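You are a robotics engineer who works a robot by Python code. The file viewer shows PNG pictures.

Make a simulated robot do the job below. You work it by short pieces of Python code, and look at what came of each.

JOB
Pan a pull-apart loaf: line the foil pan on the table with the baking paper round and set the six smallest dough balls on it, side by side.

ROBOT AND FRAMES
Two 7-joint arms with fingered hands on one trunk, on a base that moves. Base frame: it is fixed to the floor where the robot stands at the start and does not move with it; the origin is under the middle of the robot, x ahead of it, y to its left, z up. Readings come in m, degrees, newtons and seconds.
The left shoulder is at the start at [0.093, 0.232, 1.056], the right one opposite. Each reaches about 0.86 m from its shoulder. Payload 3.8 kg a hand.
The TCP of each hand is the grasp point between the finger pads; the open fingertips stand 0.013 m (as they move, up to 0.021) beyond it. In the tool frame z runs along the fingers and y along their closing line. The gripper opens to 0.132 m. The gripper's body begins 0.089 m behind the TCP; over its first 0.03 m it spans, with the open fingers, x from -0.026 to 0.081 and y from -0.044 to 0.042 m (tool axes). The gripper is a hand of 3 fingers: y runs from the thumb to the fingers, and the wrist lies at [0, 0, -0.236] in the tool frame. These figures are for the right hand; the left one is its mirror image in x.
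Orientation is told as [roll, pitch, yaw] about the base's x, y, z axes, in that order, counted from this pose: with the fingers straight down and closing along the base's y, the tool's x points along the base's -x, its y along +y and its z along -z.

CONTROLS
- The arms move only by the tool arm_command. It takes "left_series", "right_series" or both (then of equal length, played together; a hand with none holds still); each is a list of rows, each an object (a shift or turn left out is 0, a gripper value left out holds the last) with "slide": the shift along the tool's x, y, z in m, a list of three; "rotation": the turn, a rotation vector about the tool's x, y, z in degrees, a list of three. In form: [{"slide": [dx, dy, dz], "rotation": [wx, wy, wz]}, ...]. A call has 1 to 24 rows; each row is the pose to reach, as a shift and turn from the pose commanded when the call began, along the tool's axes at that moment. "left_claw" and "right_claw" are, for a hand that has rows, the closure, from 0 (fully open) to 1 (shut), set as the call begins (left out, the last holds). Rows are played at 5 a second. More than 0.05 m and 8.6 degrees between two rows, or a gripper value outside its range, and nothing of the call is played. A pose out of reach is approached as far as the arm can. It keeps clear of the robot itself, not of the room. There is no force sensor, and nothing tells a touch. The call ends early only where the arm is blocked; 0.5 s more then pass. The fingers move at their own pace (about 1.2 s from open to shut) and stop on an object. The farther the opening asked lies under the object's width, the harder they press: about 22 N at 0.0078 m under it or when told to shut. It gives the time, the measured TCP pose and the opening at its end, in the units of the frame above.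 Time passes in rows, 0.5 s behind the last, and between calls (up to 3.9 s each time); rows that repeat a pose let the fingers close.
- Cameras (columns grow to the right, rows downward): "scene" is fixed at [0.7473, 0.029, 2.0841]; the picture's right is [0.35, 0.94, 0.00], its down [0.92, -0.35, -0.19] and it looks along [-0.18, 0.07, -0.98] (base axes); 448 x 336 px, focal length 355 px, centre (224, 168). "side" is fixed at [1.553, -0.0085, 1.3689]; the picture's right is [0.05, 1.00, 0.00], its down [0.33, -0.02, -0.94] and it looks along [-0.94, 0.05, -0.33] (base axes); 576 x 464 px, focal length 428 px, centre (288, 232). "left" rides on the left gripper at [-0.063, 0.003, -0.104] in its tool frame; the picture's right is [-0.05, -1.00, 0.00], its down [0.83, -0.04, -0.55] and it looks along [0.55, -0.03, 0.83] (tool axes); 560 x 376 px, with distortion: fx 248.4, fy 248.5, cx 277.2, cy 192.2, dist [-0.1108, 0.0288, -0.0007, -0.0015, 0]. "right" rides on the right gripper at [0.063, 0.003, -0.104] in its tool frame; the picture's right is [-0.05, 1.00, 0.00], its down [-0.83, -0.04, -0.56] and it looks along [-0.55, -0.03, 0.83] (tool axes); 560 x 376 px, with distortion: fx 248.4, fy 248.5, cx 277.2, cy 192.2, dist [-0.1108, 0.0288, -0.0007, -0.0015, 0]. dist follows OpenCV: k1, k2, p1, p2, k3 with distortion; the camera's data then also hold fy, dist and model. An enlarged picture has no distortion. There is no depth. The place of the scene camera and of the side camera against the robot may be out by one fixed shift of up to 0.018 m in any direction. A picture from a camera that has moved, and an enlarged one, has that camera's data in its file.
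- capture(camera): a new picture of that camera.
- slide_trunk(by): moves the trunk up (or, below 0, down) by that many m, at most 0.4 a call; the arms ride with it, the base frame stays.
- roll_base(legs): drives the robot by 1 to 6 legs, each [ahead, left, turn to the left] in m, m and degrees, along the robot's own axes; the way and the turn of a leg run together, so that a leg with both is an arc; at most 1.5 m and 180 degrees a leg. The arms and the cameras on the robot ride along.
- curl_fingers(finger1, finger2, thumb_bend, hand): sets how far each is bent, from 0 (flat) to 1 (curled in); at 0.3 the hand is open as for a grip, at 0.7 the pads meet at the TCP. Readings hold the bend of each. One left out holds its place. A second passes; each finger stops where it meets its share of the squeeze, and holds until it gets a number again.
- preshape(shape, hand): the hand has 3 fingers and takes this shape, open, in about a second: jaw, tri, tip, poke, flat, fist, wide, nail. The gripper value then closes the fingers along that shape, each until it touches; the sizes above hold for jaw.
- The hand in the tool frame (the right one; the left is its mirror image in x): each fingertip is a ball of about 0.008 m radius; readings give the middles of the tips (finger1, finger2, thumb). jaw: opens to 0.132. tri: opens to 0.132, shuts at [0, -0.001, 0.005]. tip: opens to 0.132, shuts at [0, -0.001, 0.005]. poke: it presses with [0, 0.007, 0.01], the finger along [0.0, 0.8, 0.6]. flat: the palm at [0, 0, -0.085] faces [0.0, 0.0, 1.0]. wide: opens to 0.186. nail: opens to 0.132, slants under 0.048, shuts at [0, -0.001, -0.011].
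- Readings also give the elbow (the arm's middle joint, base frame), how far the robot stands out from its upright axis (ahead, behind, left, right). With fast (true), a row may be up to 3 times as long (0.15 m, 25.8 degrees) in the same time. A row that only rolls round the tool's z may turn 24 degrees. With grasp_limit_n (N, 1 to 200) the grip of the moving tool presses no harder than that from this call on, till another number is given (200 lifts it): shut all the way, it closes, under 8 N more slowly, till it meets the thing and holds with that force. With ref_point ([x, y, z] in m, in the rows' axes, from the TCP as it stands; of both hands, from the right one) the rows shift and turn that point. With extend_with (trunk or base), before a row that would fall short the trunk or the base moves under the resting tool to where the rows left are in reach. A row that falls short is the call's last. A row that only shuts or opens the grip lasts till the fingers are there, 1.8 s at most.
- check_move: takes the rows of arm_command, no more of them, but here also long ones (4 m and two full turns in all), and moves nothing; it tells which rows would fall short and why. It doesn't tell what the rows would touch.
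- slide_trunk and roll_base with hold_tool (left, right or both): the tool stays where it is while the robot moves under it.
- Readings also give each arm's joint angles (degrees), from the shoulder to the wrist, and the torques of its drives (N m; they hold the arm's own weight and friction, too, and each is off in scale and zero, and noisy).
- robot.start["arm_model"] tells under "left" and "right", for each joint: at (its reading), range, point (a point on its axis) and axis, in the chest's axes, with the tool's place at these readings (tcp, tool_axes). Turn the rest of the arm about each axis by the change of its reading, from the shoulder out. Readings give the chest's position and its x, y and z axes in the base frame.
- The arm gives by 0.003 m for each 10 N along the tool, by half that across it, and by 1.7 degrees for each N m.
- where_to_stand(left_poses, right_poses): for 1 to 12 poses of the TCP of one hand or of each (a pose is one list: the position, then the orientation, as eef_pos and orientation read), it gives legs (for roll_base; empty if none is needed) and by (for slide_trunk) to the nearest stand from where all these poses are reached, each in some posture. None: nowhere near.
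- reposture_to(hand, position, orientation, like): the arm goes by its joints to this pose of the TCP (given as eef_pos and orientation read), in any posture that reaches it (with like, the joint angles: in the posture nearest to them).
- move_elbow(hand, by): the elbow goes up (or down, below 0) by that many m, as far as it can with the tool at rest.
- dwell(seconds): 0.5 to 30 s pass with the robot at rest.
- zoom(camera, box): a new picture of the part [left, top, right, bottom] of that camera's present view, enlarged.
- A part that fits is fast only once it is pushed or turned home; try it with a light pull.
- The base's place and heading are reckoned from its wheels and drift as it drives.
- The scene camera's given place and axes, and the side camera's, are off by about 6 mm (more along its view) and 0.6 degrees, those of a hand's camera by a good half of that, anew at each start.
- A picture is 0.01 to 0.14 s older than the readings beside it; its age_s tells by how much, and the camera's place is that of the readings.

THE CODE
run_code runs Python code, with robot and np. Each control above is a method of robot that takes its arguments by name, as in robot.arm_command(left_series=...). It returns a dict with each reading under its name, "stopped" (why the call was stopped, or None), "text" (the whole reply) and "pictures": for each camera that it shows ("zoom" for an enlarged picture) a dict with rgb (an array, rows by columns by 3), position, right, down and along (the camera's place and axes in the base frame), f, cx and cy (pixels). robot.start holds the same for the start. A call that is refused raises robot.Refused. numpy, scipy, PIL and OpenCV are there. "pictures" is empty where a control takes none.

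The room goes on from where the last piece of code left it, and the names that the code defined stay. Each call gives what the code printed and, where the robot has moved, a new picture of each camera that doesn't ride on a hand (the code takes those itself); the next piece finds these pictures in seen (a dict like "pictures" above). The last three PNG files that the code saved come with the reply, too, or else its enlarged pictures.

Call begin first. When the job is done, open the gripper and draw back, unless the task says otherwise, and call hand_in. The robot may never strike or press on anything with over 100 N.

Request:
begin()

```text
The code runs in /workdir/runs/start0.
time: 0.0
left_eef_pos: [0.3349, 0.1622, 1.142]
left_orientation: [0.0, 0.2, 0.2]
left_opening: 0.1319
left_shape: jaw
left_bend: [0.3, 0.3, 0.3]
left_fingertips: [[-0.0122, 0.0742, 0.0055], [0.0126, 0.0739, 0.0052], [0.0001, -0.0756, 0.0035]]
left_joint angles: [152.3, 73.4, -63.2, 108.8, -42.9, 115.2, -5.7]
left_joint torques: [9.14, -0.66, 3.75, -2.69, 0.05, -0.04, 0.06]
left_elbow: [0.2874, 0.4192, 1.2295]
right_eef_pos: [0.294, -0.0792, 1.2068]
right_orientation: [-0.1, 0.0, 0.0]
right_opening: 0.1321
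right_shape: jaw
right_bend: [0.3, 0.3, 0.3]
right_fingertips: [[0.0121, 0.0744, 0.0057], [-0.0119, 0.0742, 0.0056], [0.0002, -0.075, 0.0046]]
right_joint angles: [166.3, 58.4, -68.1, 95.6, 143.8, -115.2, 1.6]
right_joint torques: [9.02, 0.5, 3.28, -3.52, 0.2, -0.01, -0.04]
right_elbow: [0.2853, -0.3411, 1.2911]
trunk travel left (down, up): [-0.339, 0.142]
robot x, y, heading: [0.001, 0.0011, -0.1]
stands out: [0.422, 0.28, 0.489, 0.409]
chest position: [0.048, 0.0, 1.0384]
chest axes: [[0.8667, 0.0, -0.4988], [0.0, 1.0, 0.0], [0.4988, 0.0, 0.8667]]
at 0 s; pictures: scene, side
```

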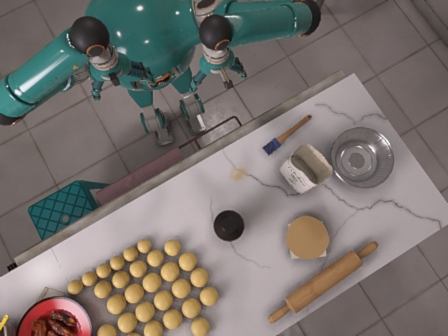

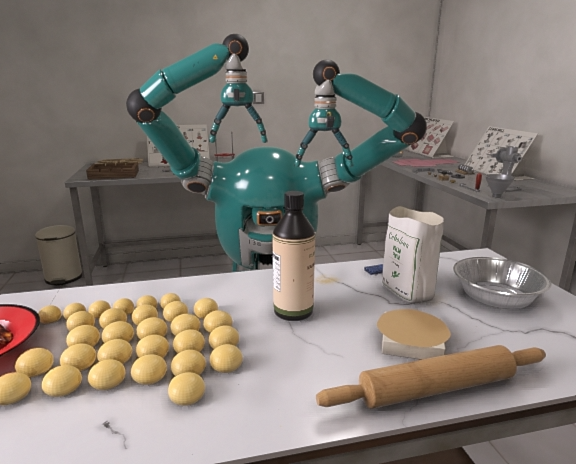

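```python
from PIL import Image
import numpy as np, cv2
def save(p,name,s=1):
    im=Image.fromarray(p['rgb'].astype(np.uint8))
    if s!=1: im=im.resize((int(im.width*s),int(im.height*s)),Image.LANCZOS)
    im.save(name)
print(robot.start.keys())
for k,p in robot.start['pictures'].items():
    print(k,{a:b for a,b in p.items() if a!='rgb'})
z1=robot.zoom(camera='scene',box=[50,220,230,336])['pictures']['zoom']
z2=robot.zoom(camera='scene',box=[250,105,410,295])['pictures']['zoom']
z3=robot.zoom(camera='side',box=[340,220,576,400])['pictures']['zoom']
for z in (z1,z2,z3): print(z['rgb'].shape,{a:b for a,b in z.items() if a!='rgb'})
save(z1,'a.png');save(z2,'b.png');save(z3,'c.png')
print(robot.start['arm_model'])
```

```text
dict_keys(['stopped', 'text', 'time', 'left_eef_pos', 'left_orientation', 'left_opening', 'left_shape', 'left_bend', 'left_fingertips', 'left_joint angles', 'left_joint torques', 'left_elbow', 'right_eef_pos', 'right_orientation', 'right_opening', 'right_shape', 'right_bend', 'right_fingertips', 'right_joint angles', 'right_joint torques', 'right_elbow', 'trunk travel left (down, up)', 'robot x, y, heading', 'stands out', 'chest position', 'chest axes', 'pictures', 'arm_model'])
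scene {'position': array([0.7473, 0.029 , 2.0841]), 'right': array([0.3528, 0.9357, 0.    ]), 'down': array([ 0.9183, -0.3463, -0.1918]), 'along': array([-0.1795,  0.0677, -0.9814]), 'f': 355.0, 'cx': 224.0, 'cy': 168.0, 'age_s': 0.035}
right {'position': array([ 0.2306, -0.0763,  1.3096]), 'right': array([0.0518, 0.9986, 0.0017]), 'down': array([ 0.8301, -0.0439,  0.5559]), 'along': array([ 0.5552, -0.0274, -0.8312]), 'f': 248.4, 'cx': 277.2, 'cy': 192.2, 'fy': 248.5, 'dist': array([-0.1108,  0.0288, -0.0007, -0.0015,  0.    ]), 'model': 'radial', 'age_s': 0.024}
left {'position': array([0.3985, 0.1643, 1.2468]), 'right': array([ 0.0542, -0.9986, -0.0012]), 'down': array([-0.8311, -0.0459,  0.5542]), 'along': array([-0.5535, -0.029 , -0.8324]), 'f': 248.4, 'cx': 277.2, 'cy': 192.2, 'fy': 248.5, 'dist': array([-0.1108,  0.0288, -0.0007, -0.0015,  0.    ]), 'model': 'radial', 'age_s': 0.023}
side {'position': array([ 1.553 , -0.0085,  1.3689]), 'right': array([0.0533, 0.9986, 0.    ]), 'down': array([ 0.3313, -0.0177, -0.9434]), 'along': array([-0.942 ,  0.0503, -0.3318]), 'f': 428.5, 'cx': 288.0, 'cy': 232.0, 'age_s': 0.055}
(336, 448, 3) {'position': array([0.7473, 0.029 , 2.0841]), 'right': array([0.3528, 0.9357, 0.    ]), 'down': array([ 0.9183, -0.3463, -0.1918]), 'along': array([-0.1795,  0.0677, -0.9814]), 'f': 883.4, 'cx': 433.1, 'cy': -82.1, 'age_s': 0.035}
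(336, 448, 3) {'position': array([0.7473, 0.029 , 2.0841]), 'right': array([0.3528, 0.9357, 0.    ]), 'down': array([ 0.9183, -0.3463, -0.1918]), 'along': array([-0.1795,  0.0677, -0.9814]), 'f': 627.7, 'cx': 51.9, 'cy': 111.4, 'age_s': 0.035}
(464, 576, 3) {'position': array([ 1.553 , -0.0085,  1.3689]), 'right': array([0.0533, 0.9986, 0.    ]), 'down': array([ 0.3313, -0.0177, -0.9434]), 'along': array([-0.942 ,  0.0503, -0.3318]), 'f': 1045.7, 'cx': -126.9, 'cy': 41.6, 'age_s': 0.055}
{'left': {'at': [152.26, 73.39, -63.22, 108.75, -42.86, 115.16, -5.69], 'range': [[-66.0, 170.0], [-23.0, 147.0], [-147.0, 147.0], [2.0, 144.0], [-164.0, 164.0], [-115.0, 115.0], [-172.0, 172.0]], 'point': [[0.02, 0.1739, 0.0], [0.0295, 0.2315, 0.0367], [0.0545, 0.2943, 0.106], [0.1114, 0.419, 0.2877], [0.1054, 0.3444, 0.3537], [0.0783, 0.1623, 0.4376], [0.1058, 0.1622, 0.3899]], 'axis': [[0.0, -0.9553, -0.2955], [-0.8851, -0.1375, 0.4446], [-0.2589, -0.6483, -0.716], [0.9644, -0.2146, -0.1545], [0.1339, 0.9002, -0.4145], [0.862, 0.1006, 0.4968], [-0.4994, 0.0009, 0.8663]], 'slides': [False, False, False, False, False, False, False], 'tcp': [0.1963, 0.1621, 0.2328], 'tool_axes': [[-0.8663, -0.0014, -0.4994], [-0.0008, 1.0, -0.0014], [0.4994, -0.0009, -0.8663]]}, 'right': {'at': [166.29, 58.38, -68.07, 95.62, 143.79, -115.17, 1.64], 'range': [[-66.0, 170.0], [-23.0, 147.0], [-147.0, 147.0], [2.0, 144.0], [-164.0, 164.0], [-115.0, 115.0], [-172.0, 172.0]], 'point': [[0.02, -0.1739, 0.0], [0.0248, -0.231, 0.0384], [0.0421, -0.271, 0.1248], [0.0759, -0.3385, 0.3395], [0.0582, -0.262, 0.401], [0.0107, -0.0789, 0.4729], [0.0382, -0.0789, 0.4253]], 'axis': [[0.0, -0.9553, 0.2955], [0.9715, -0.07, -0.2264], [0.1783, -0.4131, 0.8931], [-0.9595, -0.2741, 0.0648], [-0.2344, 0.9047, 0.3557], [0.8664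, 0.0285, 0.4985], [0.4987, 0.0, -0.8668]], 'slides': [False, False, False, False, False, False, False], 'tcp': [0.1286, -0.0789, 0.2681], 'tool_axes': [[-0.8668, 0.0001, -0.4987], [0.0001, 1.0, 0.0], [0.4987, 0.0, -0.8668]]}}
at 0 s; pictures: a.png, b.png, c.png
```

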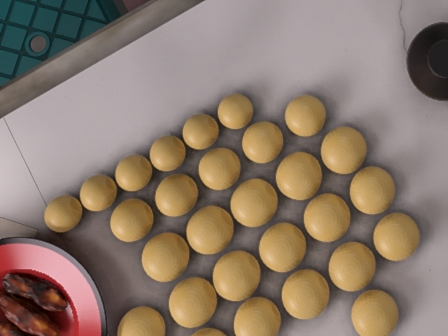

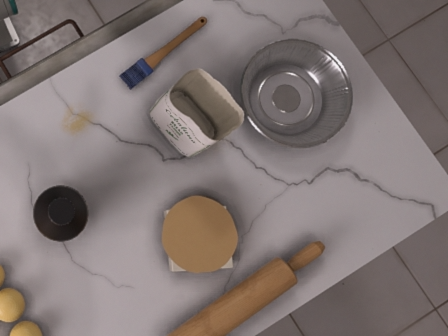

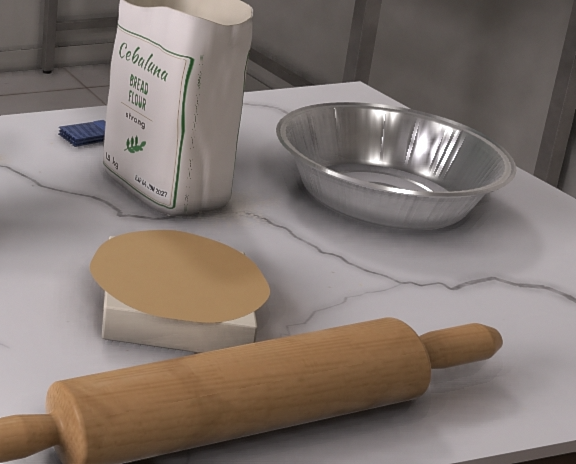

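```python
z1=robot.zoom(camera='side',box=[0,270,260,420])['pictures']['zoom']
z2=robot.zoom(camera='side',box=[365,295,465,370])['pictures']['zoom']
z3=robot.zoom(camera='scene',box=[275,205,345,270])['pictures']['zoom']
save(z1,'a.png',1.5);save(z2,'b.png',1.5);save(z3,'c.png',1.5)
Z={'ballside':z1,'papside':z2,'papscene':z3}
for z in (z1,z2,z3): print(z['rgb'].shape,z['f'],z['cx'],z['cy'])
```

```text
(464, 576, 3) 949.2 638.0 -18.3
(464, 576, 3) 2467.9 -443.5 -346.9
(336, 448, 3) 1834.8 -220.6 -191.3
at 0 s; pictures: a.png, b.png, c.png
```

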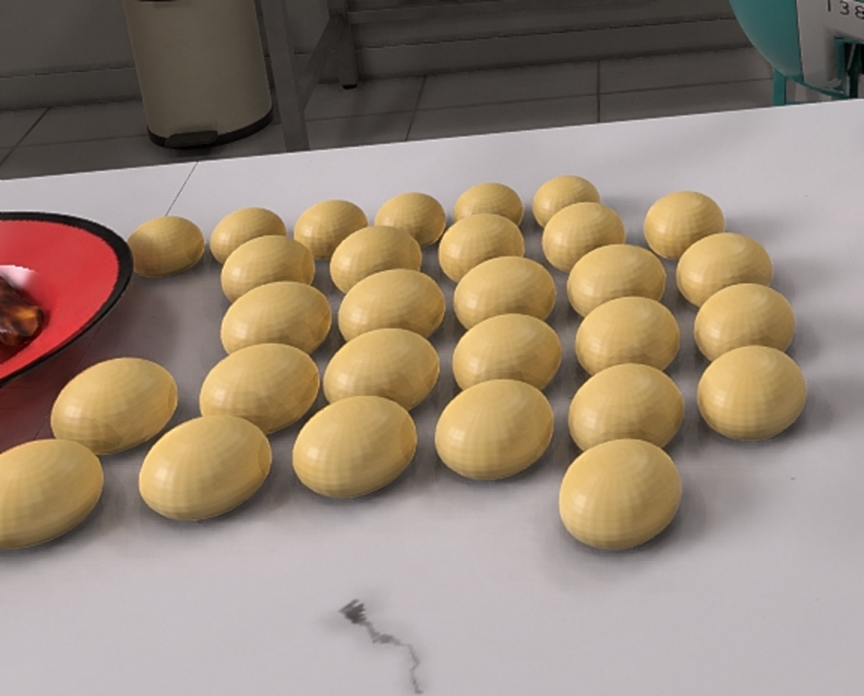

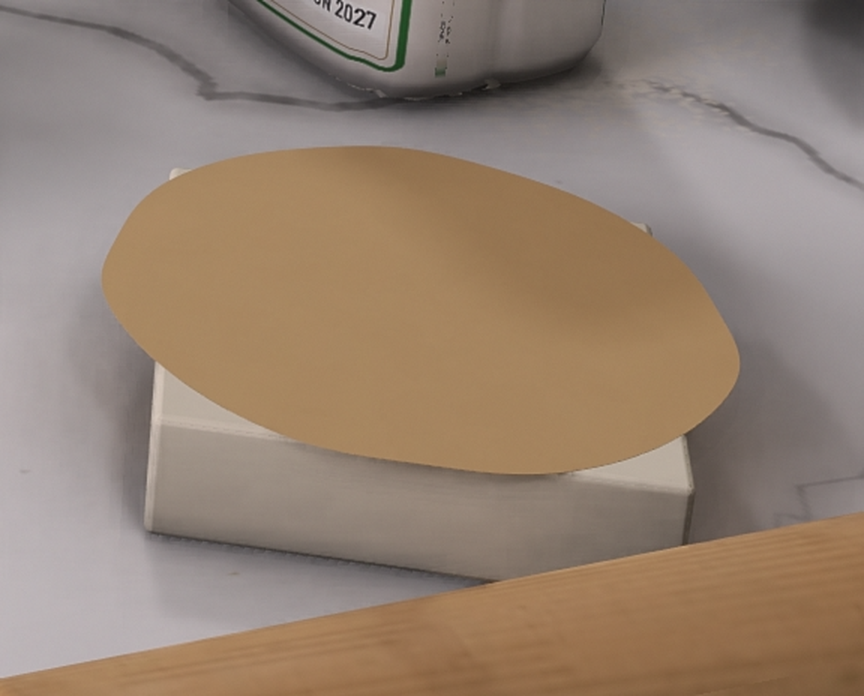

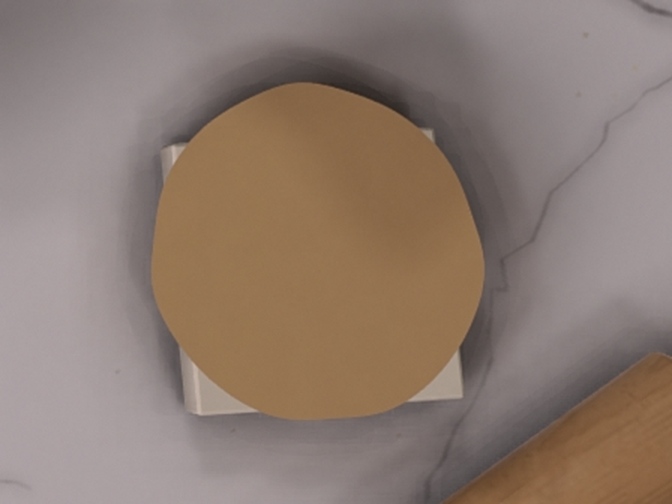

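```python
from scipy.spatial.transform import Rotation as Rot
def ray(p,u,v):
    if 'dist' in p and p.get('dist') is not None and np.any(p['dist']):
        K=np.array([[p['f'],0,p['cx']],[0,p.get('fy',p['f']),p['cy']],[0,0,1.]])
        x,y=cv2.undistortPointsIter(np.array([[[u,v]]],float),K,np.array(p['dist'],float),None,None,(3,100,1e-9))[0,0]
    else:
        x=(u-p['cx'])/p['f'];y=(v-p['cy'])/p['f']
    d=x*np.array(p['right'])+y*np.array(p['down'])+np.array(p['along'])
    return np.array(p['position']),d/np.linalg.norm(d)
def onz(p,u,v,z):
    o,d=ray(p,u,v); return o+d*(z-o[2])/d[2]
def tri(*obs):
    A=np.zeros((3,3));b=np.zeros(3);rs=[]
    for p,u,v in obs:
        o,d=ray(p,u,v);M=np.eye(3)-np.outer(d,d);A+=M;b+=M@o;rs.append((o,M))
    X=np.linalg.solve(A,b)
    return X.round(4),[round(float(np.linalg.norm(M@(X-o))),4) for o,M in rs]
def proj(p,X):
    X=np.atleast_2d(np.array(X,float))-p['position']
    c=np.stack([X@p['right'],X@p['down'],X@p['along']],1)
    x=c[:,0]/c[:,2];y=c[:,1]/c[:,2]
    if p.get('dist') is not None:
        k1,k2,p1,p2,k3=p['dist'];r2=x*x+y*y;s=1+k1*r2+k2*r2*r2+k3*r2**3
        x,y=x*s+2*p1*x*y+p2*(r2+2*x*x),y*s+p1*(r2+2*y*y)+2*p2*x*y
    return np.stack([x*p['f']+p['cx'],y*p.get('fy',p['f'])+p['cy']],1)
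S0=robot.start['pictures']['scene'];D0=robot.start['pictures']['side']
ps=Z['papscene'];pd=Z['papside']
k=1.5
for n,a,b in [('FL',(199,414),(160,421)),('FR',(463,398),(693,489)),('BL',(171,146),(173,169)),('BR',(433,129),(648,225)),('FLbottom',(188,411),(148,532))]:
    print(n,tri((ps,a[0]/k,a[1]/k),(pd,b[0]/k,b[1]/k)))
print('stain',tri((S0,238,174),(D0,327,280)))
print('table corner',tri((S0,354,73.5),(D0,488,248)))
print('bottle top',tri((S0,229.5,223.5),(D0,294,194)))
print('ball1',tri((S0,144.3,246),(D0,171,302)))
print('ball6',tri((S0,75,287),(D0,50,315)))
print('pan',tri((S0,362.5,157.5),(D0,502,274)))
for n,p in robot.start['pictures'].items():
    if n in('left','right'): save(p,n+'.png',1.5)
```

```text
FL (array([0.8851, 0.2067, 0.9176]), [0.0031, 0.0031])
FR (array([0.9169, 0.3101, 0.9189]), [0.0036, 0.0036])
BL (array([0.7804, 0.2378, 0.9176]), [0.0032, 0.0032])
BR (array([0.8122, 0.3425, 0.918 ]), [0.004, 0.004])
FLbottom (array([0.8855, 0.2065, 0.8901]), [0.0037, 0.0037])
stain (array([0.5649, 0.1466, 0.8887]), [0.0023, 0.0023])
table corner (array([0.3678, 0.6709, 0.8889]), [0.0035, 0.0035])
bottle top (array([0.7191, 0.0514, 1.1558]), [0.0033, 0.0033])
ball1 (array([ 0.6815, -0.2249,  0.8995]), [0.0011, 0.0011])
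ball6 (array([ 0.7251, -0.4713,  0.8993]), [0.0005, 0.0005])
pan (array([0.6657, 0.5444, 0.943 ]), [0.0026, 0.0026])
at 0 s; pictures: right.png, left.png
```

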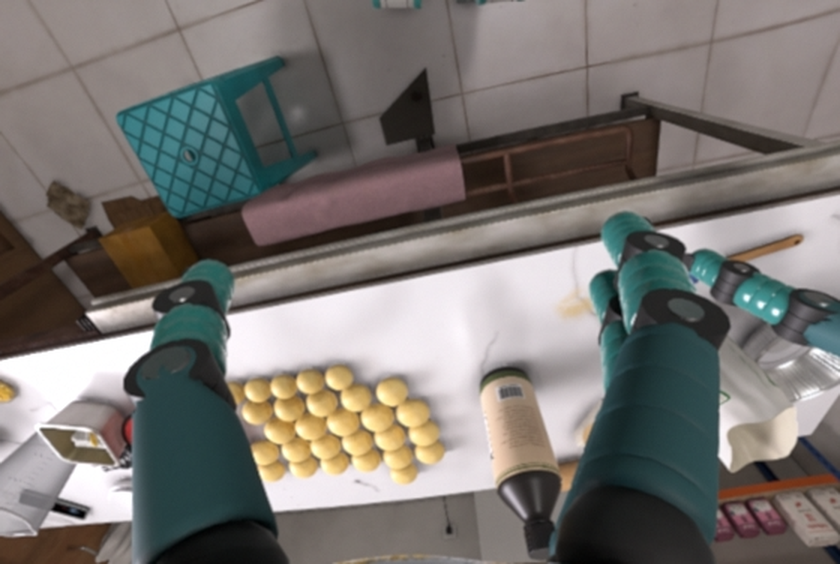

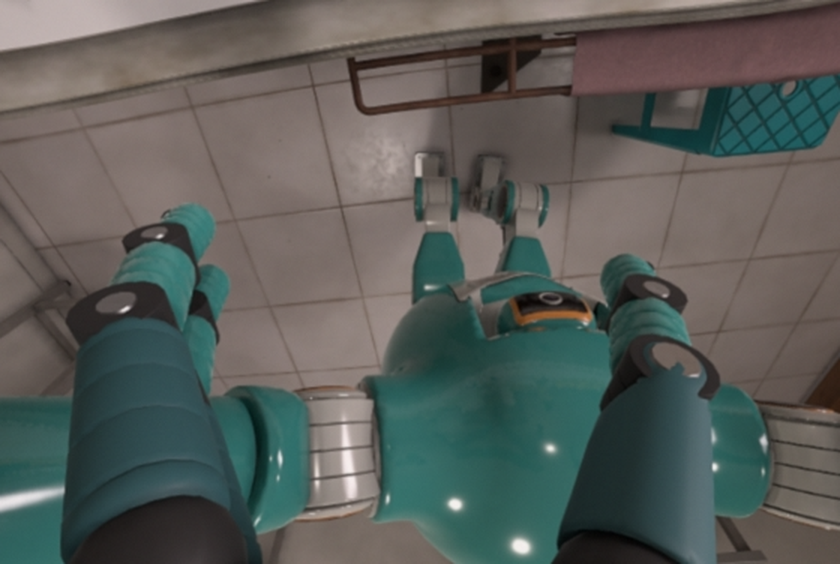

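```python
from PIL import ImageDraw
def ortho(p,x0,x1,y0,y1,z,res,grid=0.1):
    # picture: right = -y, up = +x  (as seen from robot)
    W=int((y1-y0)/res);H=int((x1-x0)/res)
    ys=y1-(np.arange(W)+.5)*res; xs=x1-(np.arange(H)+.5)*res
    Y,X=np.meshgrid(ys,xs)
    P=np.stack([X.ravel(),Y.ravel(),np.full(X.size,z)],1)
    uv=proj(p,P).astype(np.float32)
    dep=(P-p['position'])@p['along']
    c=P-p['position']; rr=np.hypot(c@p['right'],c@p['down'])/np.maximum(dep,1e-6)
    uv[(dep<=0)|(rr>2)]=-10
    im=cv2.remap(p['rgb'].astype(np.uint8),uv[:,0].reshape(H,W),uv[:,1].reshape(H,W),cv2.INTER_CUBIC)
    im=Image.fromarray(im);d=ImageDraw.Draw(im,'RGBA')
    if grid:
        for x in np.arange(np.ceil(x0/grid)*grid,x1,grid):
            r=(x1-x)/res;d.line([(0,r),(W,r)],fill=(0,0,255,70));d.text((2,r),'%.2f'%x,fill=(0,0,255,255))
        for y in np.arange(np.ceil(y0/grid)*grid,y1,grid):
            c=(y1-y)/res;d.line([(c,0),(c,H)],fill=(0,0,255,70));d.text((c+2,2),'%.2f'%y,fill=(0,0,255,255))
    return im
ortho(S0,0.0,1.3,-0.8,0.85,0.889,0.0015).save('a.png')
for uv in [(354,73.5),(8,272),(180,175),(340,74),(18,258),(448,225),(280,335)]:
    print(uv,onz(S0,*uv,0.889).round(3))
z1=robot.zoom(camera='scene',box=[0,230,240,336])['pictures']['zoom'];save(z1,'b.png',2)
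z2=robot.zoom(camera='scene',box=[20,70,260,260])['pictures']['zoom'];save(z2,'c.png',2)
```

```text
(354, 73.5) [0.369 0.675 0.889]
(8, 272) [ 0.603 -0.666  0.889]
(180, 175) [ 0.498 -0.038  0.889]
(340, 74) [0.353 0.626 0.889]
(18, 258) [ 0.572 -0.624  0.889]
(448, 225) [0.972 0.74  0.889]
(280, 335) [1.091 0.087 0.889]
at 0 s; pictures: a.png, b.png, c.png
```

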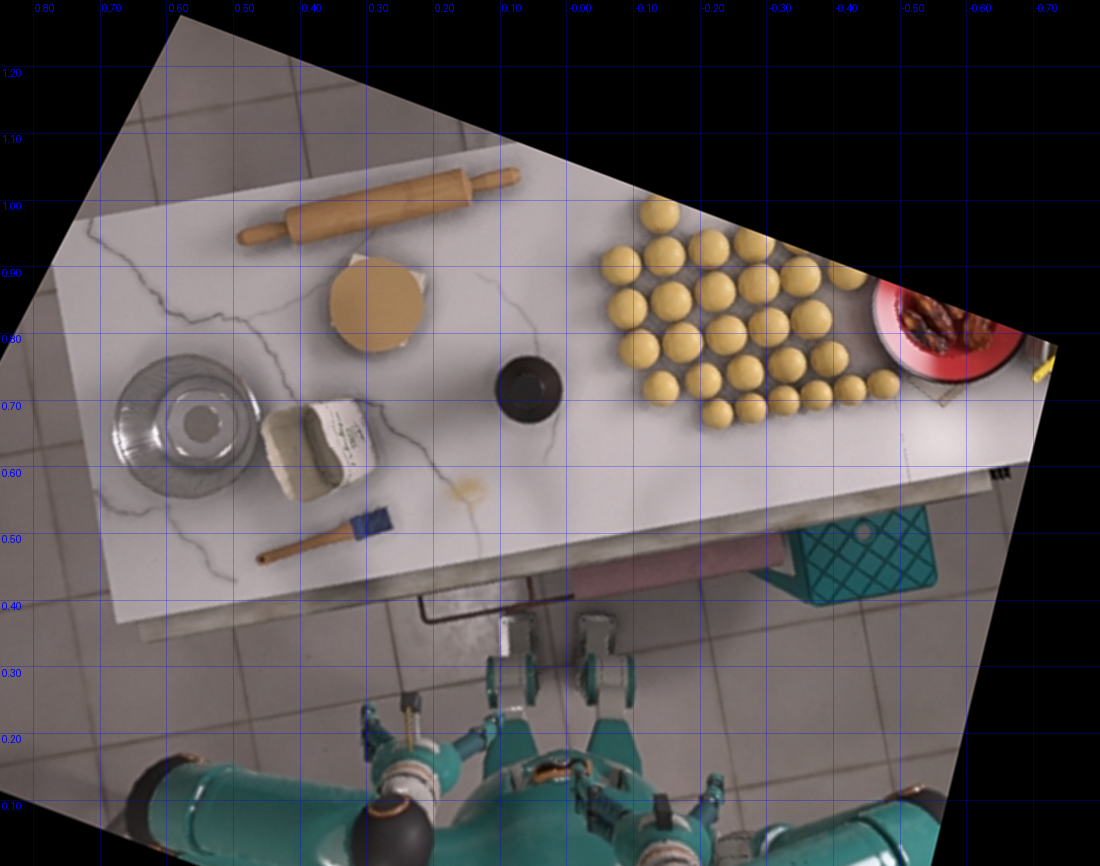

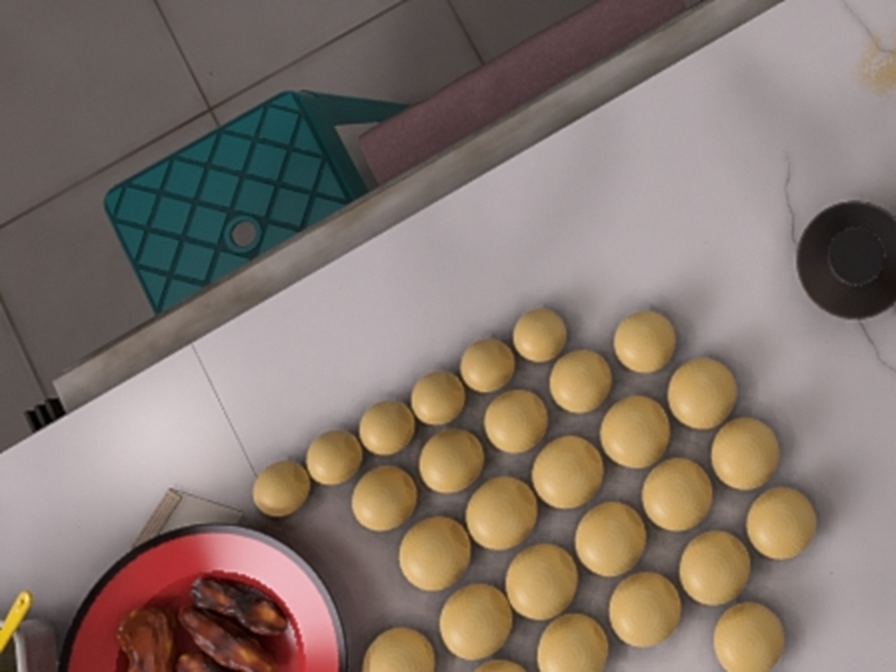

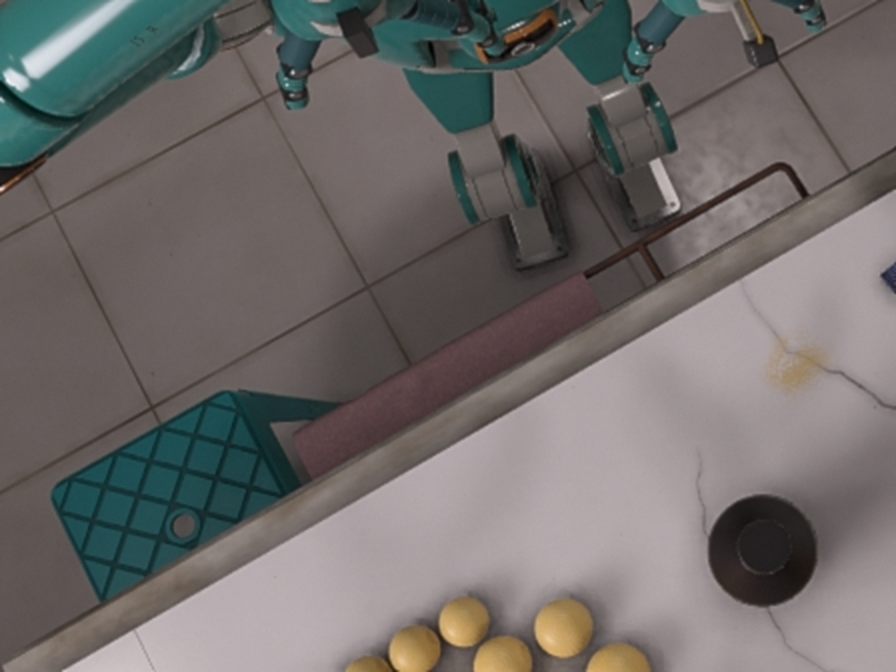

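```python
L0=robot.start['pictures']['left'];R0=robot.start['pictures']['right']
print('rail corner',tri((z2,781/2,165/2),(L0,364/1.5,111/1.5)))
print('rail T',tri((z2,643/2,243/2),(L0,512/1.5,95/1.5)))
print('towel left corner',tri((z2,582/2,275/2),(L0,572/1.5,96/1.5),(R0,457/1.5,150/1.5)))
print('towel right corner',tri((z2,294/2,437/2),(R0,243/1.5,205/1.5)))
print('stool corner',tri((z2,232/2,391/2),(L0,706/1.5,153/1.5),(R0,212/1.5,82/1.5)))
print('stool corner2',tri((z2,52/2,491/2),(R0,118/1.5,118/1.5)))
print('stool hole',tri((z2,184/2,526/2),(L0,789/1.5,88/1.5),(R0,191/1.5,156/1.5)))
print('bar end',tri((z1,54/2,382/2),(R0,86/1.5,303/1.5)))
print('foot',tri((z2,660/2,220/2),(L0,428/1.5,154/1.5)))
print('stain',tri((S0,238,174),(R0,574/1.5,306/1.5)),tri((D0,327,280),(R0,574/1.5,306/1.5)))
print('ball1',tri((S0,144.3,246),(R0,339/1.5,378/1.5)))
print('brush end',tri((S0,309,117.5),(R0,797/1.5,241/1.5)))
import inspect
print([m for m in dir(robot) if not m.startswith('_')])
```

```text
rail corner (array([0.3324, 0.2248, 0.7761]), [0.0026, 0.0026])
rail T (array([0.3629, 0.0547, 0.7844]), [0.0026, 0.0026])
towel left corner (array([ 0.3647, -0.0221,  0.7589]), [0.0057, 0.0047, 0.0028])
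towel right corner (array([ 0.427, -0.362,  0.755]), [0.0008, 0.0008])
stool corner (array([ 0.2549, -0.5259,  0.405 ]), [0.0023, 0.005, 0.0058])
stool corner2 (array([ 0.3073, -0.773 ,  0.4287]), [0.0046, 0.0046])
stool hole (array([ 0.4078, -0.6256,  0.4268]), [0.0026, 0.005, 0.0044])
bar end (array([ 0.5587, -0.6732,  0.8193]), [0.0009, 0.0009])
foot (array([ 0.1026,  0.1117, -0.0009]), [0.0039, 0.0039])
stain (array([0.5646, 0.1467, 0.8741]), [0.004, 0.004]) (array([0.5589, 0.1419, 0.8841]), [0.0037, 0.0037])
ball1 (array([ 0.6809, -0.2253,  0.8896]), [0.0006, 0.0006])
brush end (array([0.4652, 0.4568, 0.8792]), [0.0037, 0.0037])
['Refused', 'start']
at 0 s; pictures: none, as the robot has not moved
```

```python
RD=np.diag([-1.,1,-1])
ST=dict(robot.start)
def upd(r):
    for k,v in r.items():
        if k not in('pictures','text'): ST[k]=v
    if r.get('stopped'): print('STOPPED:',r['stopped'])
    return r
def o2R(o): return Rot.from_euler('xyz',o,degrees=True).as_matrix()@RD
def R2o(R): return Rot.from_matrix(R@RD).as_euler('xyz',degrees=True)
def pose(h): return np.array(ST[h+'_eef_pos'],float),o2R(ST[h+'_orientation'])
def hold(h,claw=None,n=1,**kw):
    a={h+'_series':[{'slide':[0,0,0]}]*n}
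    if claw is not None:a[h+'_claw']=claw
    return upd(robot.arm_command(**a,**kw))
def cap(c): return robot.capture(camera=c)['pictures'][c]
def zm(c,box): return robot.zoom(camera=c,box=[int(round(b)) for b in box])['pictures']['zoom']
def tile(ims,cols,name):
    ims=[Image.fromarray(i['rgb'].astype(np.uint8)) if isinstance(i,dict) else i for i in ims]
    w=max(i.width for i in ims);h=max(i.height for i in ims);rows=-(-len(ims)//cols)
    T=Image.new('RGB',(w*cols,h*rows))
    for k,i in enumerate(ims):T.paste(i,((k%cols)*w,(k//cols)*h))
    T.save(name)
ims=[]
box=[190,80,290,160]
ims.append(zm('side',box))
for c in (0.6,0.8,1.0):
    r=hold('right',c,n=5); print(c,r['right_opening'],r['right_bend'],r['right_fingertips'],r['time'])
    ims.append(zm('side',box))
print(r['text']); print(r['pictures'].keys())
FING=ims
tile(ims,2,'a.png')
```

```text
0.6 0.0524 [0.54, 0.54, 0.54] [[0.0121, 0.0344, 0.0042], [-0.0123, 0.0335, 0.0053], [0.0006, -0.0353, 0.0045]] 2.5
0.8 0.0267 [0.62, 0.62, 0.62] [[0.0126, 0.0213, 0.0051], [-0.0115, 0.0208, 0.0053], [-0.0003, -0.0222, 0.0035]] 4.3
1.0 0.0 [0.73, 0.73, 0.71] [[0.012, 0.001, 0.004], [-0.012, 0.0016, 0.0036], [-0.0005, -0.003, 0.0021]] 6.8
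time: 6.8
left_eef_pos: [0.335, 0.1622, 1.142]
left_orientation: [-0.1, 0.2, 0.2]
left_opening: 0.1319
left_shape: jaw
left_bend: [0.3, 0.3, 0.3]
left_fingertips: [[-0.0122, 0.0742, 0.0055], [0.0126, 0.0739, 0.0052], [0.0001, -0.0756, 0.0035]]
left_joint angles: [152.3, 73.4, -63.2, 108.8, -42.9, 115.2, -5.7]
left_joint torques: [9.12, -0.88, 3.66, -2.76, 0.04, -0.05, 0.06]
left_elbow: [0.2874, 0.4192, 1.2295]
right_eef_pos: [0.294, -0.0792, 1.2068]
right_orientation: [-0.1, 0.0, 0.0]
right_opening: 0.0
right_shape: jaw
right_bend: [0.73, 0.73, 0.71]
right_fingertips: [[0.012, 0.001, 0.004], [-0.012, 0.0016, 0.0036], [-0.0005, -0.003, 0.0021]]
right_joint angles: [166.3, 58.4, -68.1, 95.6, 143.8, -115.2, 1.6]
right_joint torques: [9.1, 0.38, 3.21, -3.46, 0.19, 0.0, -0.05]
right_elbow: [0.2853, -0.3411, 1.2911]
right joints allow a turn about the tool's z of: [170.0, -170.0]
trunk travel left (down, up): [-0.339, 0.142]
robot x, y, heading: [0.001, 0.0011, -0.1]
stands out: [0.422, 0.28, 0.489, 0.409]
chest position: [0.0481, 0.0, 1.0384]
chest axes: [[0.8667, 0.0, -0.4988], [0.0, 1.0, 0.0], [0.4988, 0.0, 0.8667]]
dict_keys([])
at 7 s; pictures: scene, side, a.png
```

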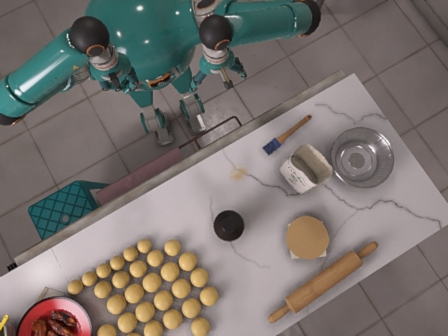

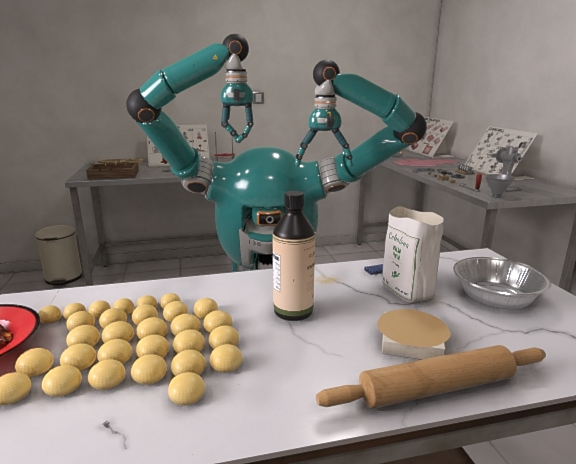

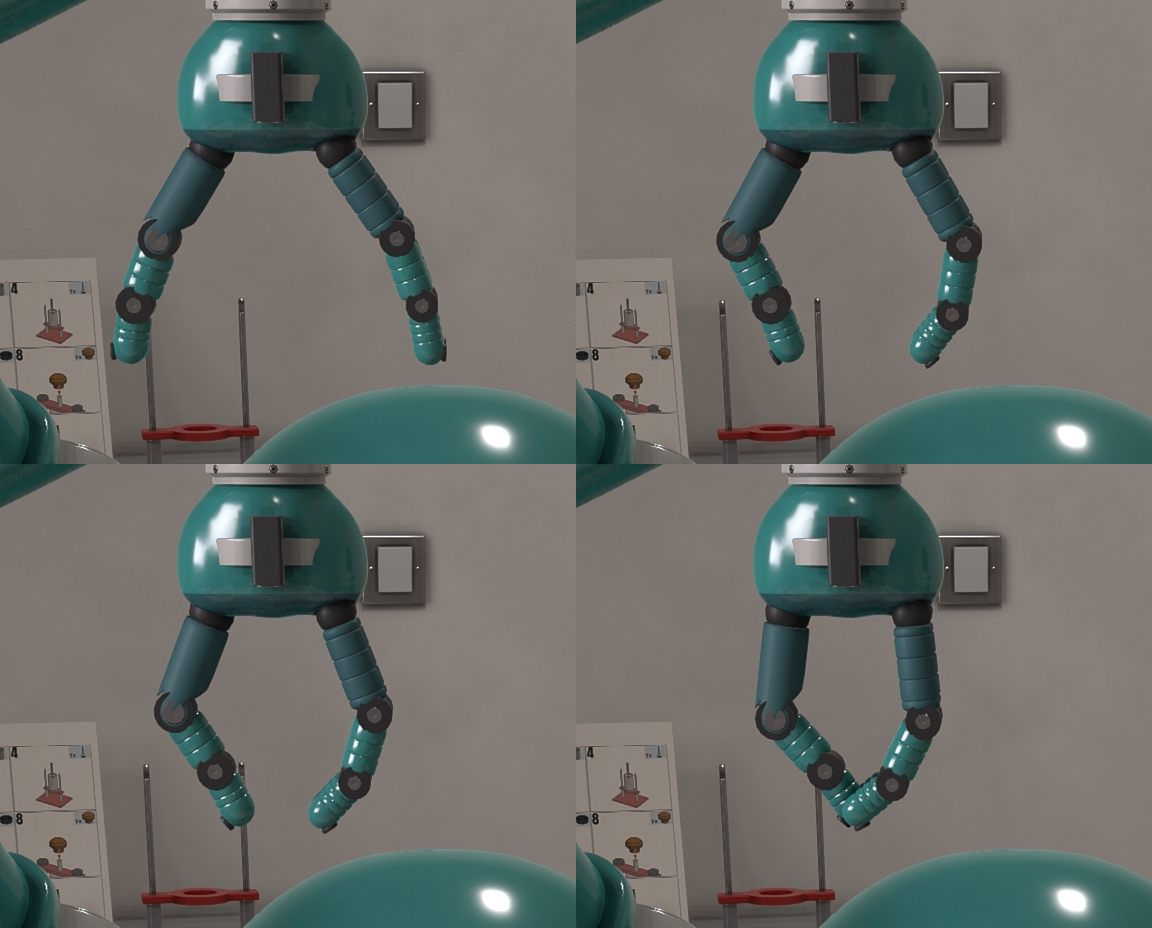

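```python
ims=[]
hold('right',0.5,n=4)
for s in ('tip','tri'):
    r=upd(robot.preshape(shape=s,hand='right')); print(s,r['right_opening'],r['right_bend'],r['right_fingertips'])
    r=hold('right',0.8,n=5); print(r['right_opening'],r['right_bend'],r['right_fingertips'])
    ims.append(zm('side',box))
    r=hold('right',1.0,n=5); print(r['right_opening'],r['right_bend'],r['right_fingertips'])
    ims.append(zm('side',box)); ims.append(cap('right'))
tile(ims,3,'a.png')
r=upd(robot.preshape(shape='jaw',hand='right'))
```

```text
tip 0.1313 [0.3, 0.3, 0.32] [[0.0121, 0.0724, 0.0056], [-0.0115, 0.0732, 0.0067], [-0.0004, -0.0746, 0.0051]]
0.0267 [0.62, 0.62, 0.62] [[0.0112, 0.0217, 0.0049], [-0.0122, 0.0211, 0.0045], [0.0003, -0.0219, 0.0034]]
0.0 [0.73, 0.73, 0.73] [[0.0125, 0.0008, 0.0026], [-0.0119, 0.0003, 0.003], [-0.0003, -0.0034, 0.0032]]
tri 0.1319 [0.32, 0.32, 0.31] [[0.0117, 0.0698, 0.0073], [-0.0113, 0.0695, 0.0066], [0.0, -0.0708, 0.0061]]
0.0263 [0.62, 0.62, 0.62] [[0.0117, 0.0209, 0.0049], [-0.0117, 0.0215, 0.0048], [-0.0001, -0.0222, 0.0036]]
0.0 [0.73, 0.73, 0.71] [[0.0123, 0.0025, 0.0035], [-0.0122, 0.0022, 0.0043], [0.0, -0.0005, 0.0022]]
at 26 s; pictures: scene, side, a.png
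```

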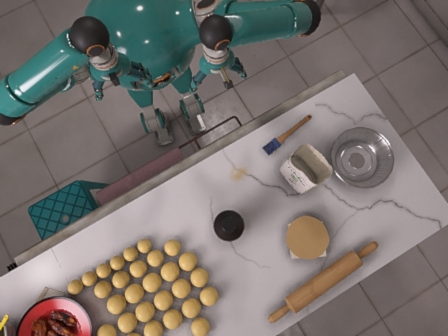

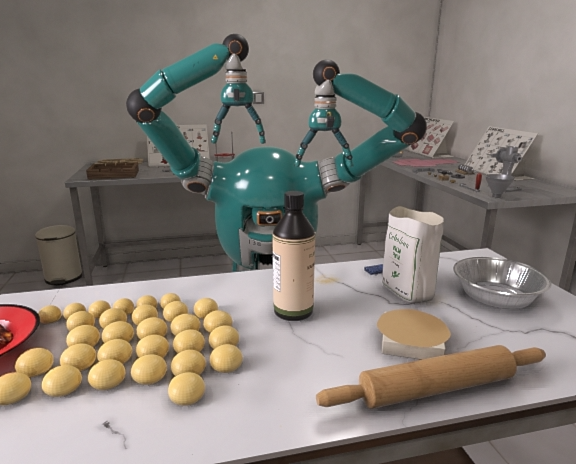

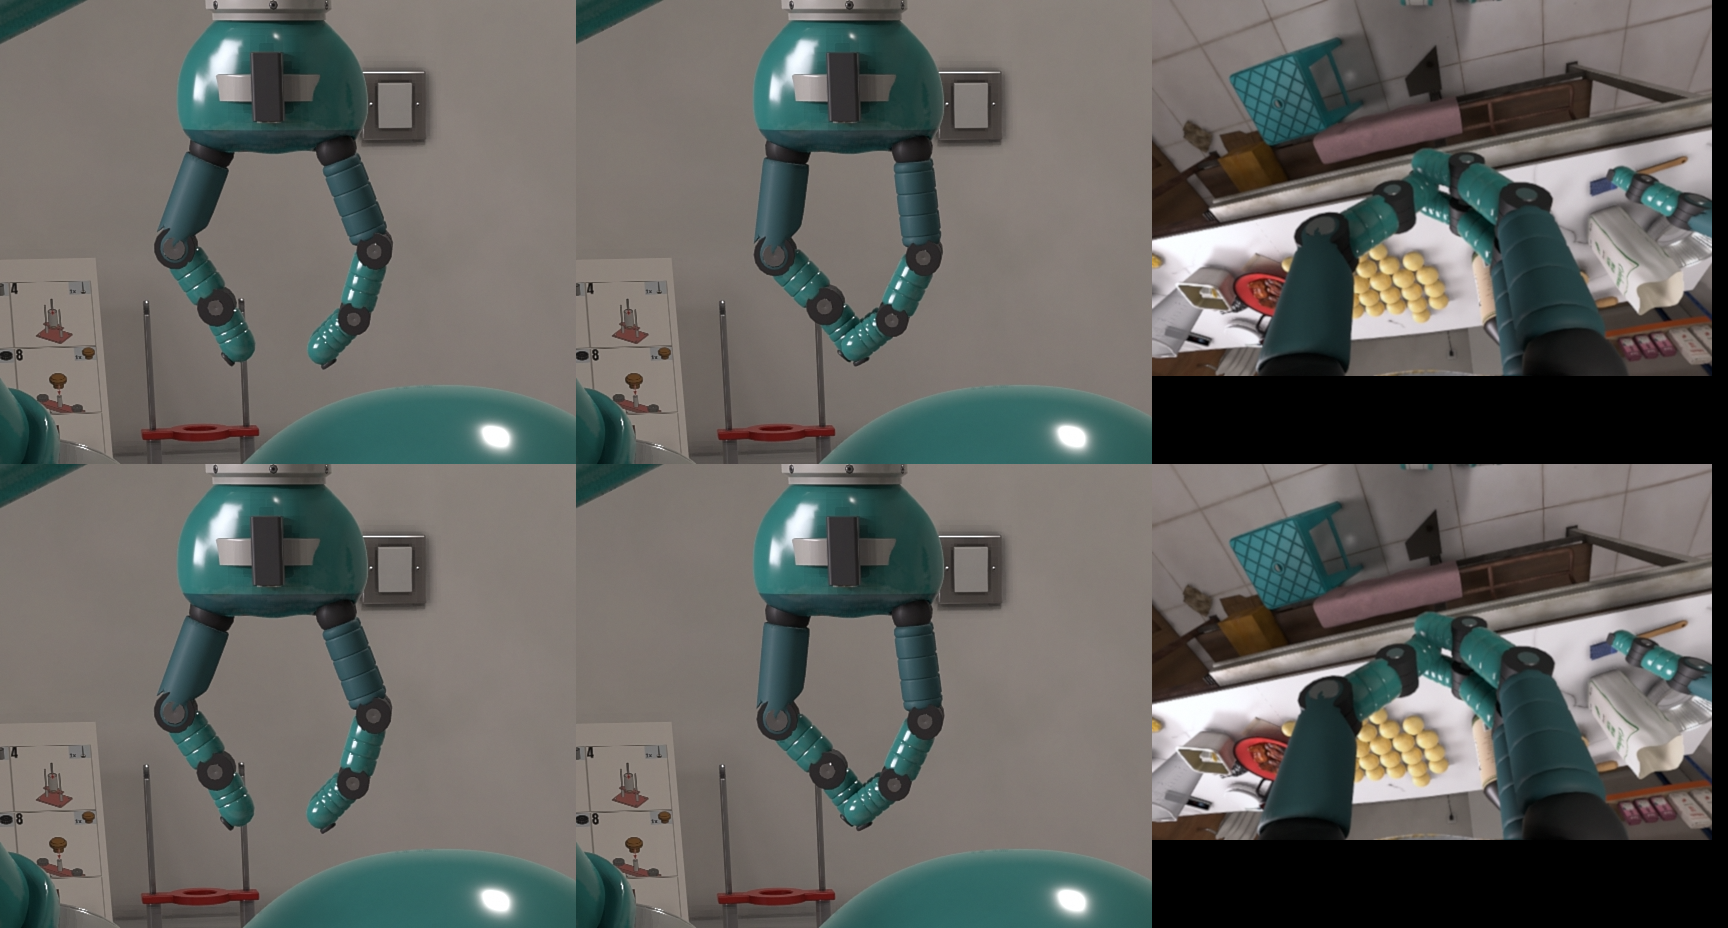

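```python
from scipy.spatial.transform import Slerp
def rows_for(h,wps,step=0.03,astep=6.0,start=None):
    p0,R0_=pose(h) if start is None else start
    out=[];p,R=p0,R0_
    for q,Q in wps:
        q=np.array(q,float); Q=R if Q is None else Q
        rv=Rot.from_matrix(R.T@Q).as_rotvec()
        n=max(1,int(np.ceil(max(np.linalg.norm(q-p)/step,np.degrees(np.linalg.norm(rv))/astep)-1e-6)))
        for i in range(1,n+1):
            out.append((p+(q-p)*i/n,R@Rot.from_rotvec(rv*i/n).as_matrix()))
        p,R=q,Q
    return out
def rel(h,ps_):
    p0,R0_=pose(h)
    return [{'slide':(R0_.T@(p-p0)).tolist(),'rotation':np.degrees(Rot.from_matrix(R0_.T@R).as_rotvec()).tolist()} for p,R in ps_]
def status(h):
    print(h,'pos',ST[h+'_eef_pos'],'ori',ST[h+'_orientation'],'open',ST[h+'_opening'],'q',ST[h+'_joint angles'],'elbow',ST[h+'_elbow'])
def path(h,wps,step=0.03,astep=6.0,claw=None,quiet=False,tol=0.006,**kw):
    P=rows_for(h,wps,step,astep)
    while P:
        ch,P=P[:24],P[24:]
        a={h+'_series':rel(h,ch)}
        if claw is not None:a[h+'_claw']=claw
        r=upd(robot.arm_command(**a,**kw))
        p,R=pose(h);e=np.linalg.norm(p-ch[-1][0]);ea=np.degrees(Rot.from_matrix(R.T@ch[-1][1]).magnitude())
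        if r.get('stopped') or e>tol or ea>3:
            print('SHORT err',round(e,4),round(ea,1));print(r['text'][:400]);status(h)
            raise RuntimeError('move fell short')
    if not quiet: status(h)
    return r
def go(h,p=None,R=None,d=None,**kw):
    p0,R0_=pose(h)
    p=p0 if p is None else np.array(p,float)
    if d is not None:p=p+np.array(d,float)
    return path(h,[(p,R0_ if R is None else R)],**kw)
def chk(h,wps):
    r=robot.check_move(**{h+'_series':rel(h,[(np.array(p,float),R) for p,R in wps])}); print(r['text']); return r
pL,RL=pose('left')
chk('left',[(pL+[0,0.1,0.03],o2R([0,0,-60])),([0.35,0.45,1.22],o2R([0,0,-110]))])
```

```text
left hand would fall short: row 1, 2 (row 1: joint 1, 6 at its end (1 is at the shoulder); short by 0.045 m and 26.0 degrees; another posture of the arm reaches the last pose; with extend_with the robot looks for a place from which the rows are in reach)
left fingertips at the last pose, as now bent (base frame): [[0.416, 0.413, 1.216], [0.424, 0.436, 1.216], [0.28, 0.476, 1.217]]
at 26 s; pictures: scene, side
```

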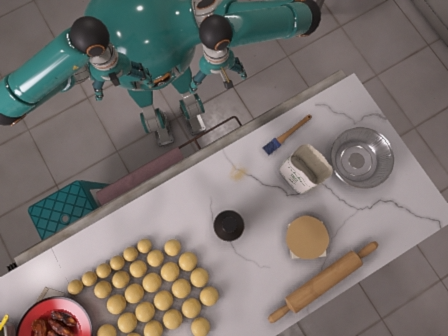

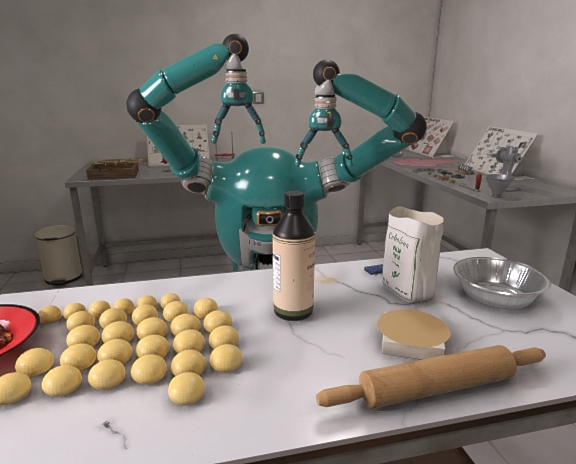

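```python
AM=robot.start['arm_model']
def chest():
    return np.array(ST['chest position'],float),np.array(ST['chest axes'],float).T
def fk(h,q,C=None):
    m=AM[h];Rm=np.eye(3);t=np.zeros(3);pts=[]
    for i in range(7):
        a=np.array(m['axis'][i]);a=a/np.linalg.norm(a);p=np.array(m['point'][i])
        pts.append(Rm@p+t)
        Ri=Rot.from_rotvec(a*np.radians(q[i]-m['at'][i])).as_matrix()
        t=t+Rm@(p-Ri@p);Rm=Rm@Ri
    cp,cR=chest() if C is None else C
    P=cp+cR@(Rm@np.array(m['tcp'])+t);R=cR@Rm@np.array(m['tool_axes']).T
    return P,R,[cp+cR@x for x in pts]
r=upd(robot.slide_trunk(by=0.14));print(r['text'])
for h in('left','right'):
    P,R,pts=fk(h,ST[h+'_joint angles']);print(P,R2o(R),np.round(pts,3))
```

```text
time: 27.8
left_eef_pos: [0.3371, 0.1621, 1.2801]
left_orientation: [-0.1, 0.5, 0.2]
left_opening: 0.1319
left_shape: jaw
left_bend: [0.3, 0.3, 0.3]
left_fingertips: [[-0.0122, 0.0742, 0.0055], [0.0126, 0.0739, 0.0052], [0.0001, -0.0756, 0.0035]]
left_joint angles: [121.7, 65.4, -60.5, 99.6, -52.0, 115.2, -15.9]
left_joint torques: [11.42, 1.97, 4.88, -1.83, 0.15, 0.04, 0.12]
left_elbow: [0.2396, 0.4063, 1.3743]
right_eef_pos: [0.2973, -0.0789, 1.3439]
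right_orientation: [0.0, 0.2, 0.0]
right_opening: 0.1315
right_shape: jaw
right_bend: [0.3, 0.3, 0.3]
right_fingertips: [[0.012, 0.0749, 0.0047], [-0.0123, 0.0746, 0.0051], [0.0003, -0.0749, 0.0041]]
right_joint angles: [137.5, 53.7, -66.9, 88.6, 136.2, -115.0, -9.5]
right_joint torques: [11.3, 2.37, 4.01, -2.76, 0.32, -0.09, 0.01]
right_elbow: [0.2309, -0.3294, 1.4343]
trunk travel left (down, up): [-0.479, 0.002]
robot x, y, heading: [0.0011, 0.0011, -0.1]
stands out: [0.426, 0.28, 0.477, 0.402]
chest position: [-0.0128, 0.0009, 1.1818]
chest axes: [[0.9908, 0.0, -0.1352], [0.0, 1.0, -0.0001], [0.1352, 0.0001, 0.9908]]
[0.33847989 0.16307718 1.27988982] [2.44033376e-04 4.58842605e-01 1.95214061e-01] [[0.007 0.175 1.179]
 [0.028 0.235 1.206]
 [0.09  0.294 1.252]
 [0.244 0.408 1.374]
 [0.289 0.339 1.43 ]
 [0.34  0.163 1.516]
 [0.34  0.163 1.461]]
[ 0.29812813 -0.07789208  1.34449699] [-0.03056699  0.2464372  -0.0459094 ] [[ 0.007 -0.173  1.179]
 [ 0.025 -0.232  1.211]
 [ 0.087 -0.27   1.275]
 [ 0.235 -0.332  1.436]
 [ 0.268 -0.259  1.496]
 [ 0.299 -0.078  1.581]
 [ 0.299 -0.078  1.526]]
at 28 s; pictures: scene, side
```

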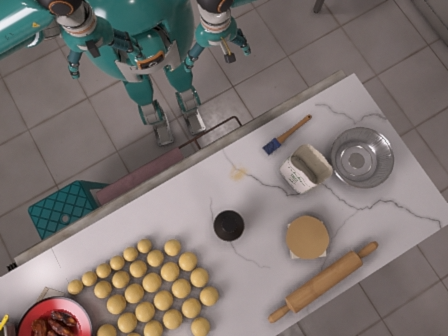

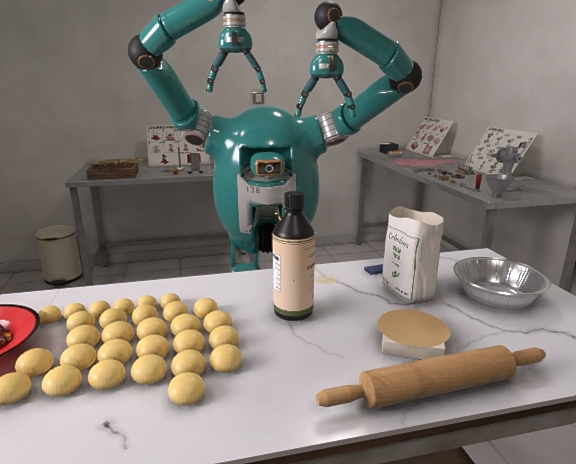

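```python
print(onz(S0,317,11,0),onz(S0,415,0,0),onz(S0,448,40,0))
print(chk('left',[([0.40,0.30,1.22],o2R([0,0,-60])),([0.40,0.40,1.22],o2R([20,0,-110]))]).keys())
```

```text
[-0.39914345  1.1121742   0.        ] [-0.24547639  1.74895304  0.        ] [0.08935395 1.81777764 0.        ]
every row is in reach
left fingertips at the last pose, as now bent (base frame): [[0.462, 0.364, 1.244], [0.47, 0.387, 1.244], [0.334, 0.424, 1.193]]
dict_keys(['stopped', 'text', 'every row is in reach', 'left fingertips at the last pose, as now bent (base frame)', 'pictures'])
at 28 s; pictures: scene, side
```

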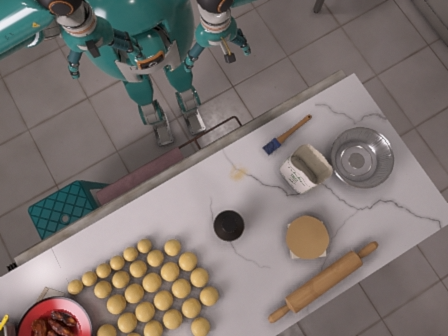

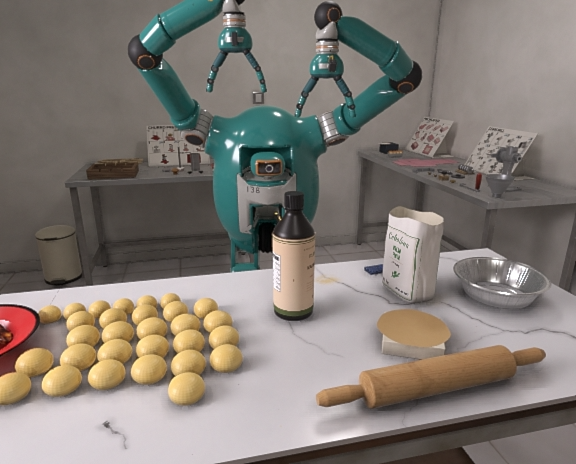

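```python
path('left',[([0.40,0.30,1.22],o2R([0,0,-60])),([0.40,0.40,1.22],o2R([20,0,-110]))])
A1=cap('left')
path('left',[([0.45,0.40,1.20],o2R([0,0,-165]))])
A2=cap('left')
save(A1,'a.png',2);save(A2,'b.png',2)
```

```text
left pos [0.3979, 0.4007, 1.2246] ori [20.4, 0.4, -110.3] open 0.1319 q [108.3, 105.4, -68.0, 104.4, -66.7, 94.1, -171.6] elbow [0.0738, 0.533, 1.3129]
SHORT err 0.0518 51.3
time: 35.1
left_eef_pos: [0.4038, 0.3989, 1.2233]
left_orientation: [18.2, 1.0, -116.7]
left_opening: 0.1319
left_shape: jaw
left_bend: [0.3, 0.3, 0.3]
left_fingertips: [[-0.0122, 0.0742, 0.0055], [0.0126, 0.0739, 0.0052], [0.0001, -0.0756, 0.0035]]
left_joint angles: [64.4, 87.2, -7.9, 99.5, -78.2, 115.0, -172.3]
left_joint torques: [8.23, 8.02, 4.5, 0.03, -0.03, -0.44, 0.11]
left_elbow: [0.1466,
left pos [0.4038, 0.3989, 1.2233] ori [18.2, 1.0, -116.7] open 0.1319 q [64.4, 87.2, -7.9, 99.5, -78.2, 115.0, -172.3] elbow [0.1466, 0.5344, 1.2402]
Traceback (most recent call last):
  File "code11", line 4, in <module>
    path('left',[([0.45,0.40,1.20],o2R([0,0,-165]))])
    ~~~~^^^^^^^^^^^^^^^^^^^^^^^^^^^^^^^^^^^^^^^^^^^^^
  File "code8", line 29, in path
    raise RuntimeError('move fell short')
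RuntimeError: move fell short
at 35 s; pictures: scene, side
```

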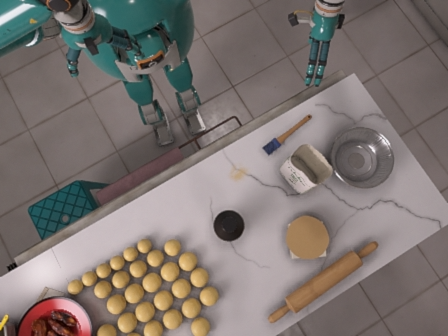

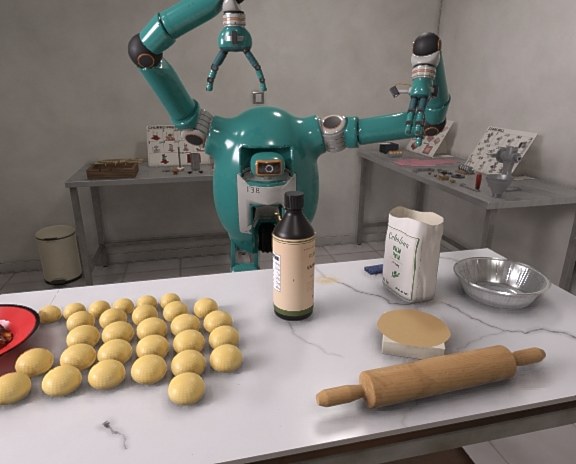

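```python
A2=cap('left')
save(A2,'a.png',2)
ortho(A1,-0.6,2.0,0.2,2.4,0.0,0.003,grid=0.2).save('b.png')
print(proj(A2,[0.6657,0.5444,0.93]))
u,v=proj(A2,[0.6657,0.5444,0.93])[0]
zp=zm('left',[u-80,v-55,u+80,v+55]);save(zp,'c.png',1.5)
```

```text
[[238.82464218 195.92152446]]
at 35 s; pictures: a.png, b.png, c.png
```

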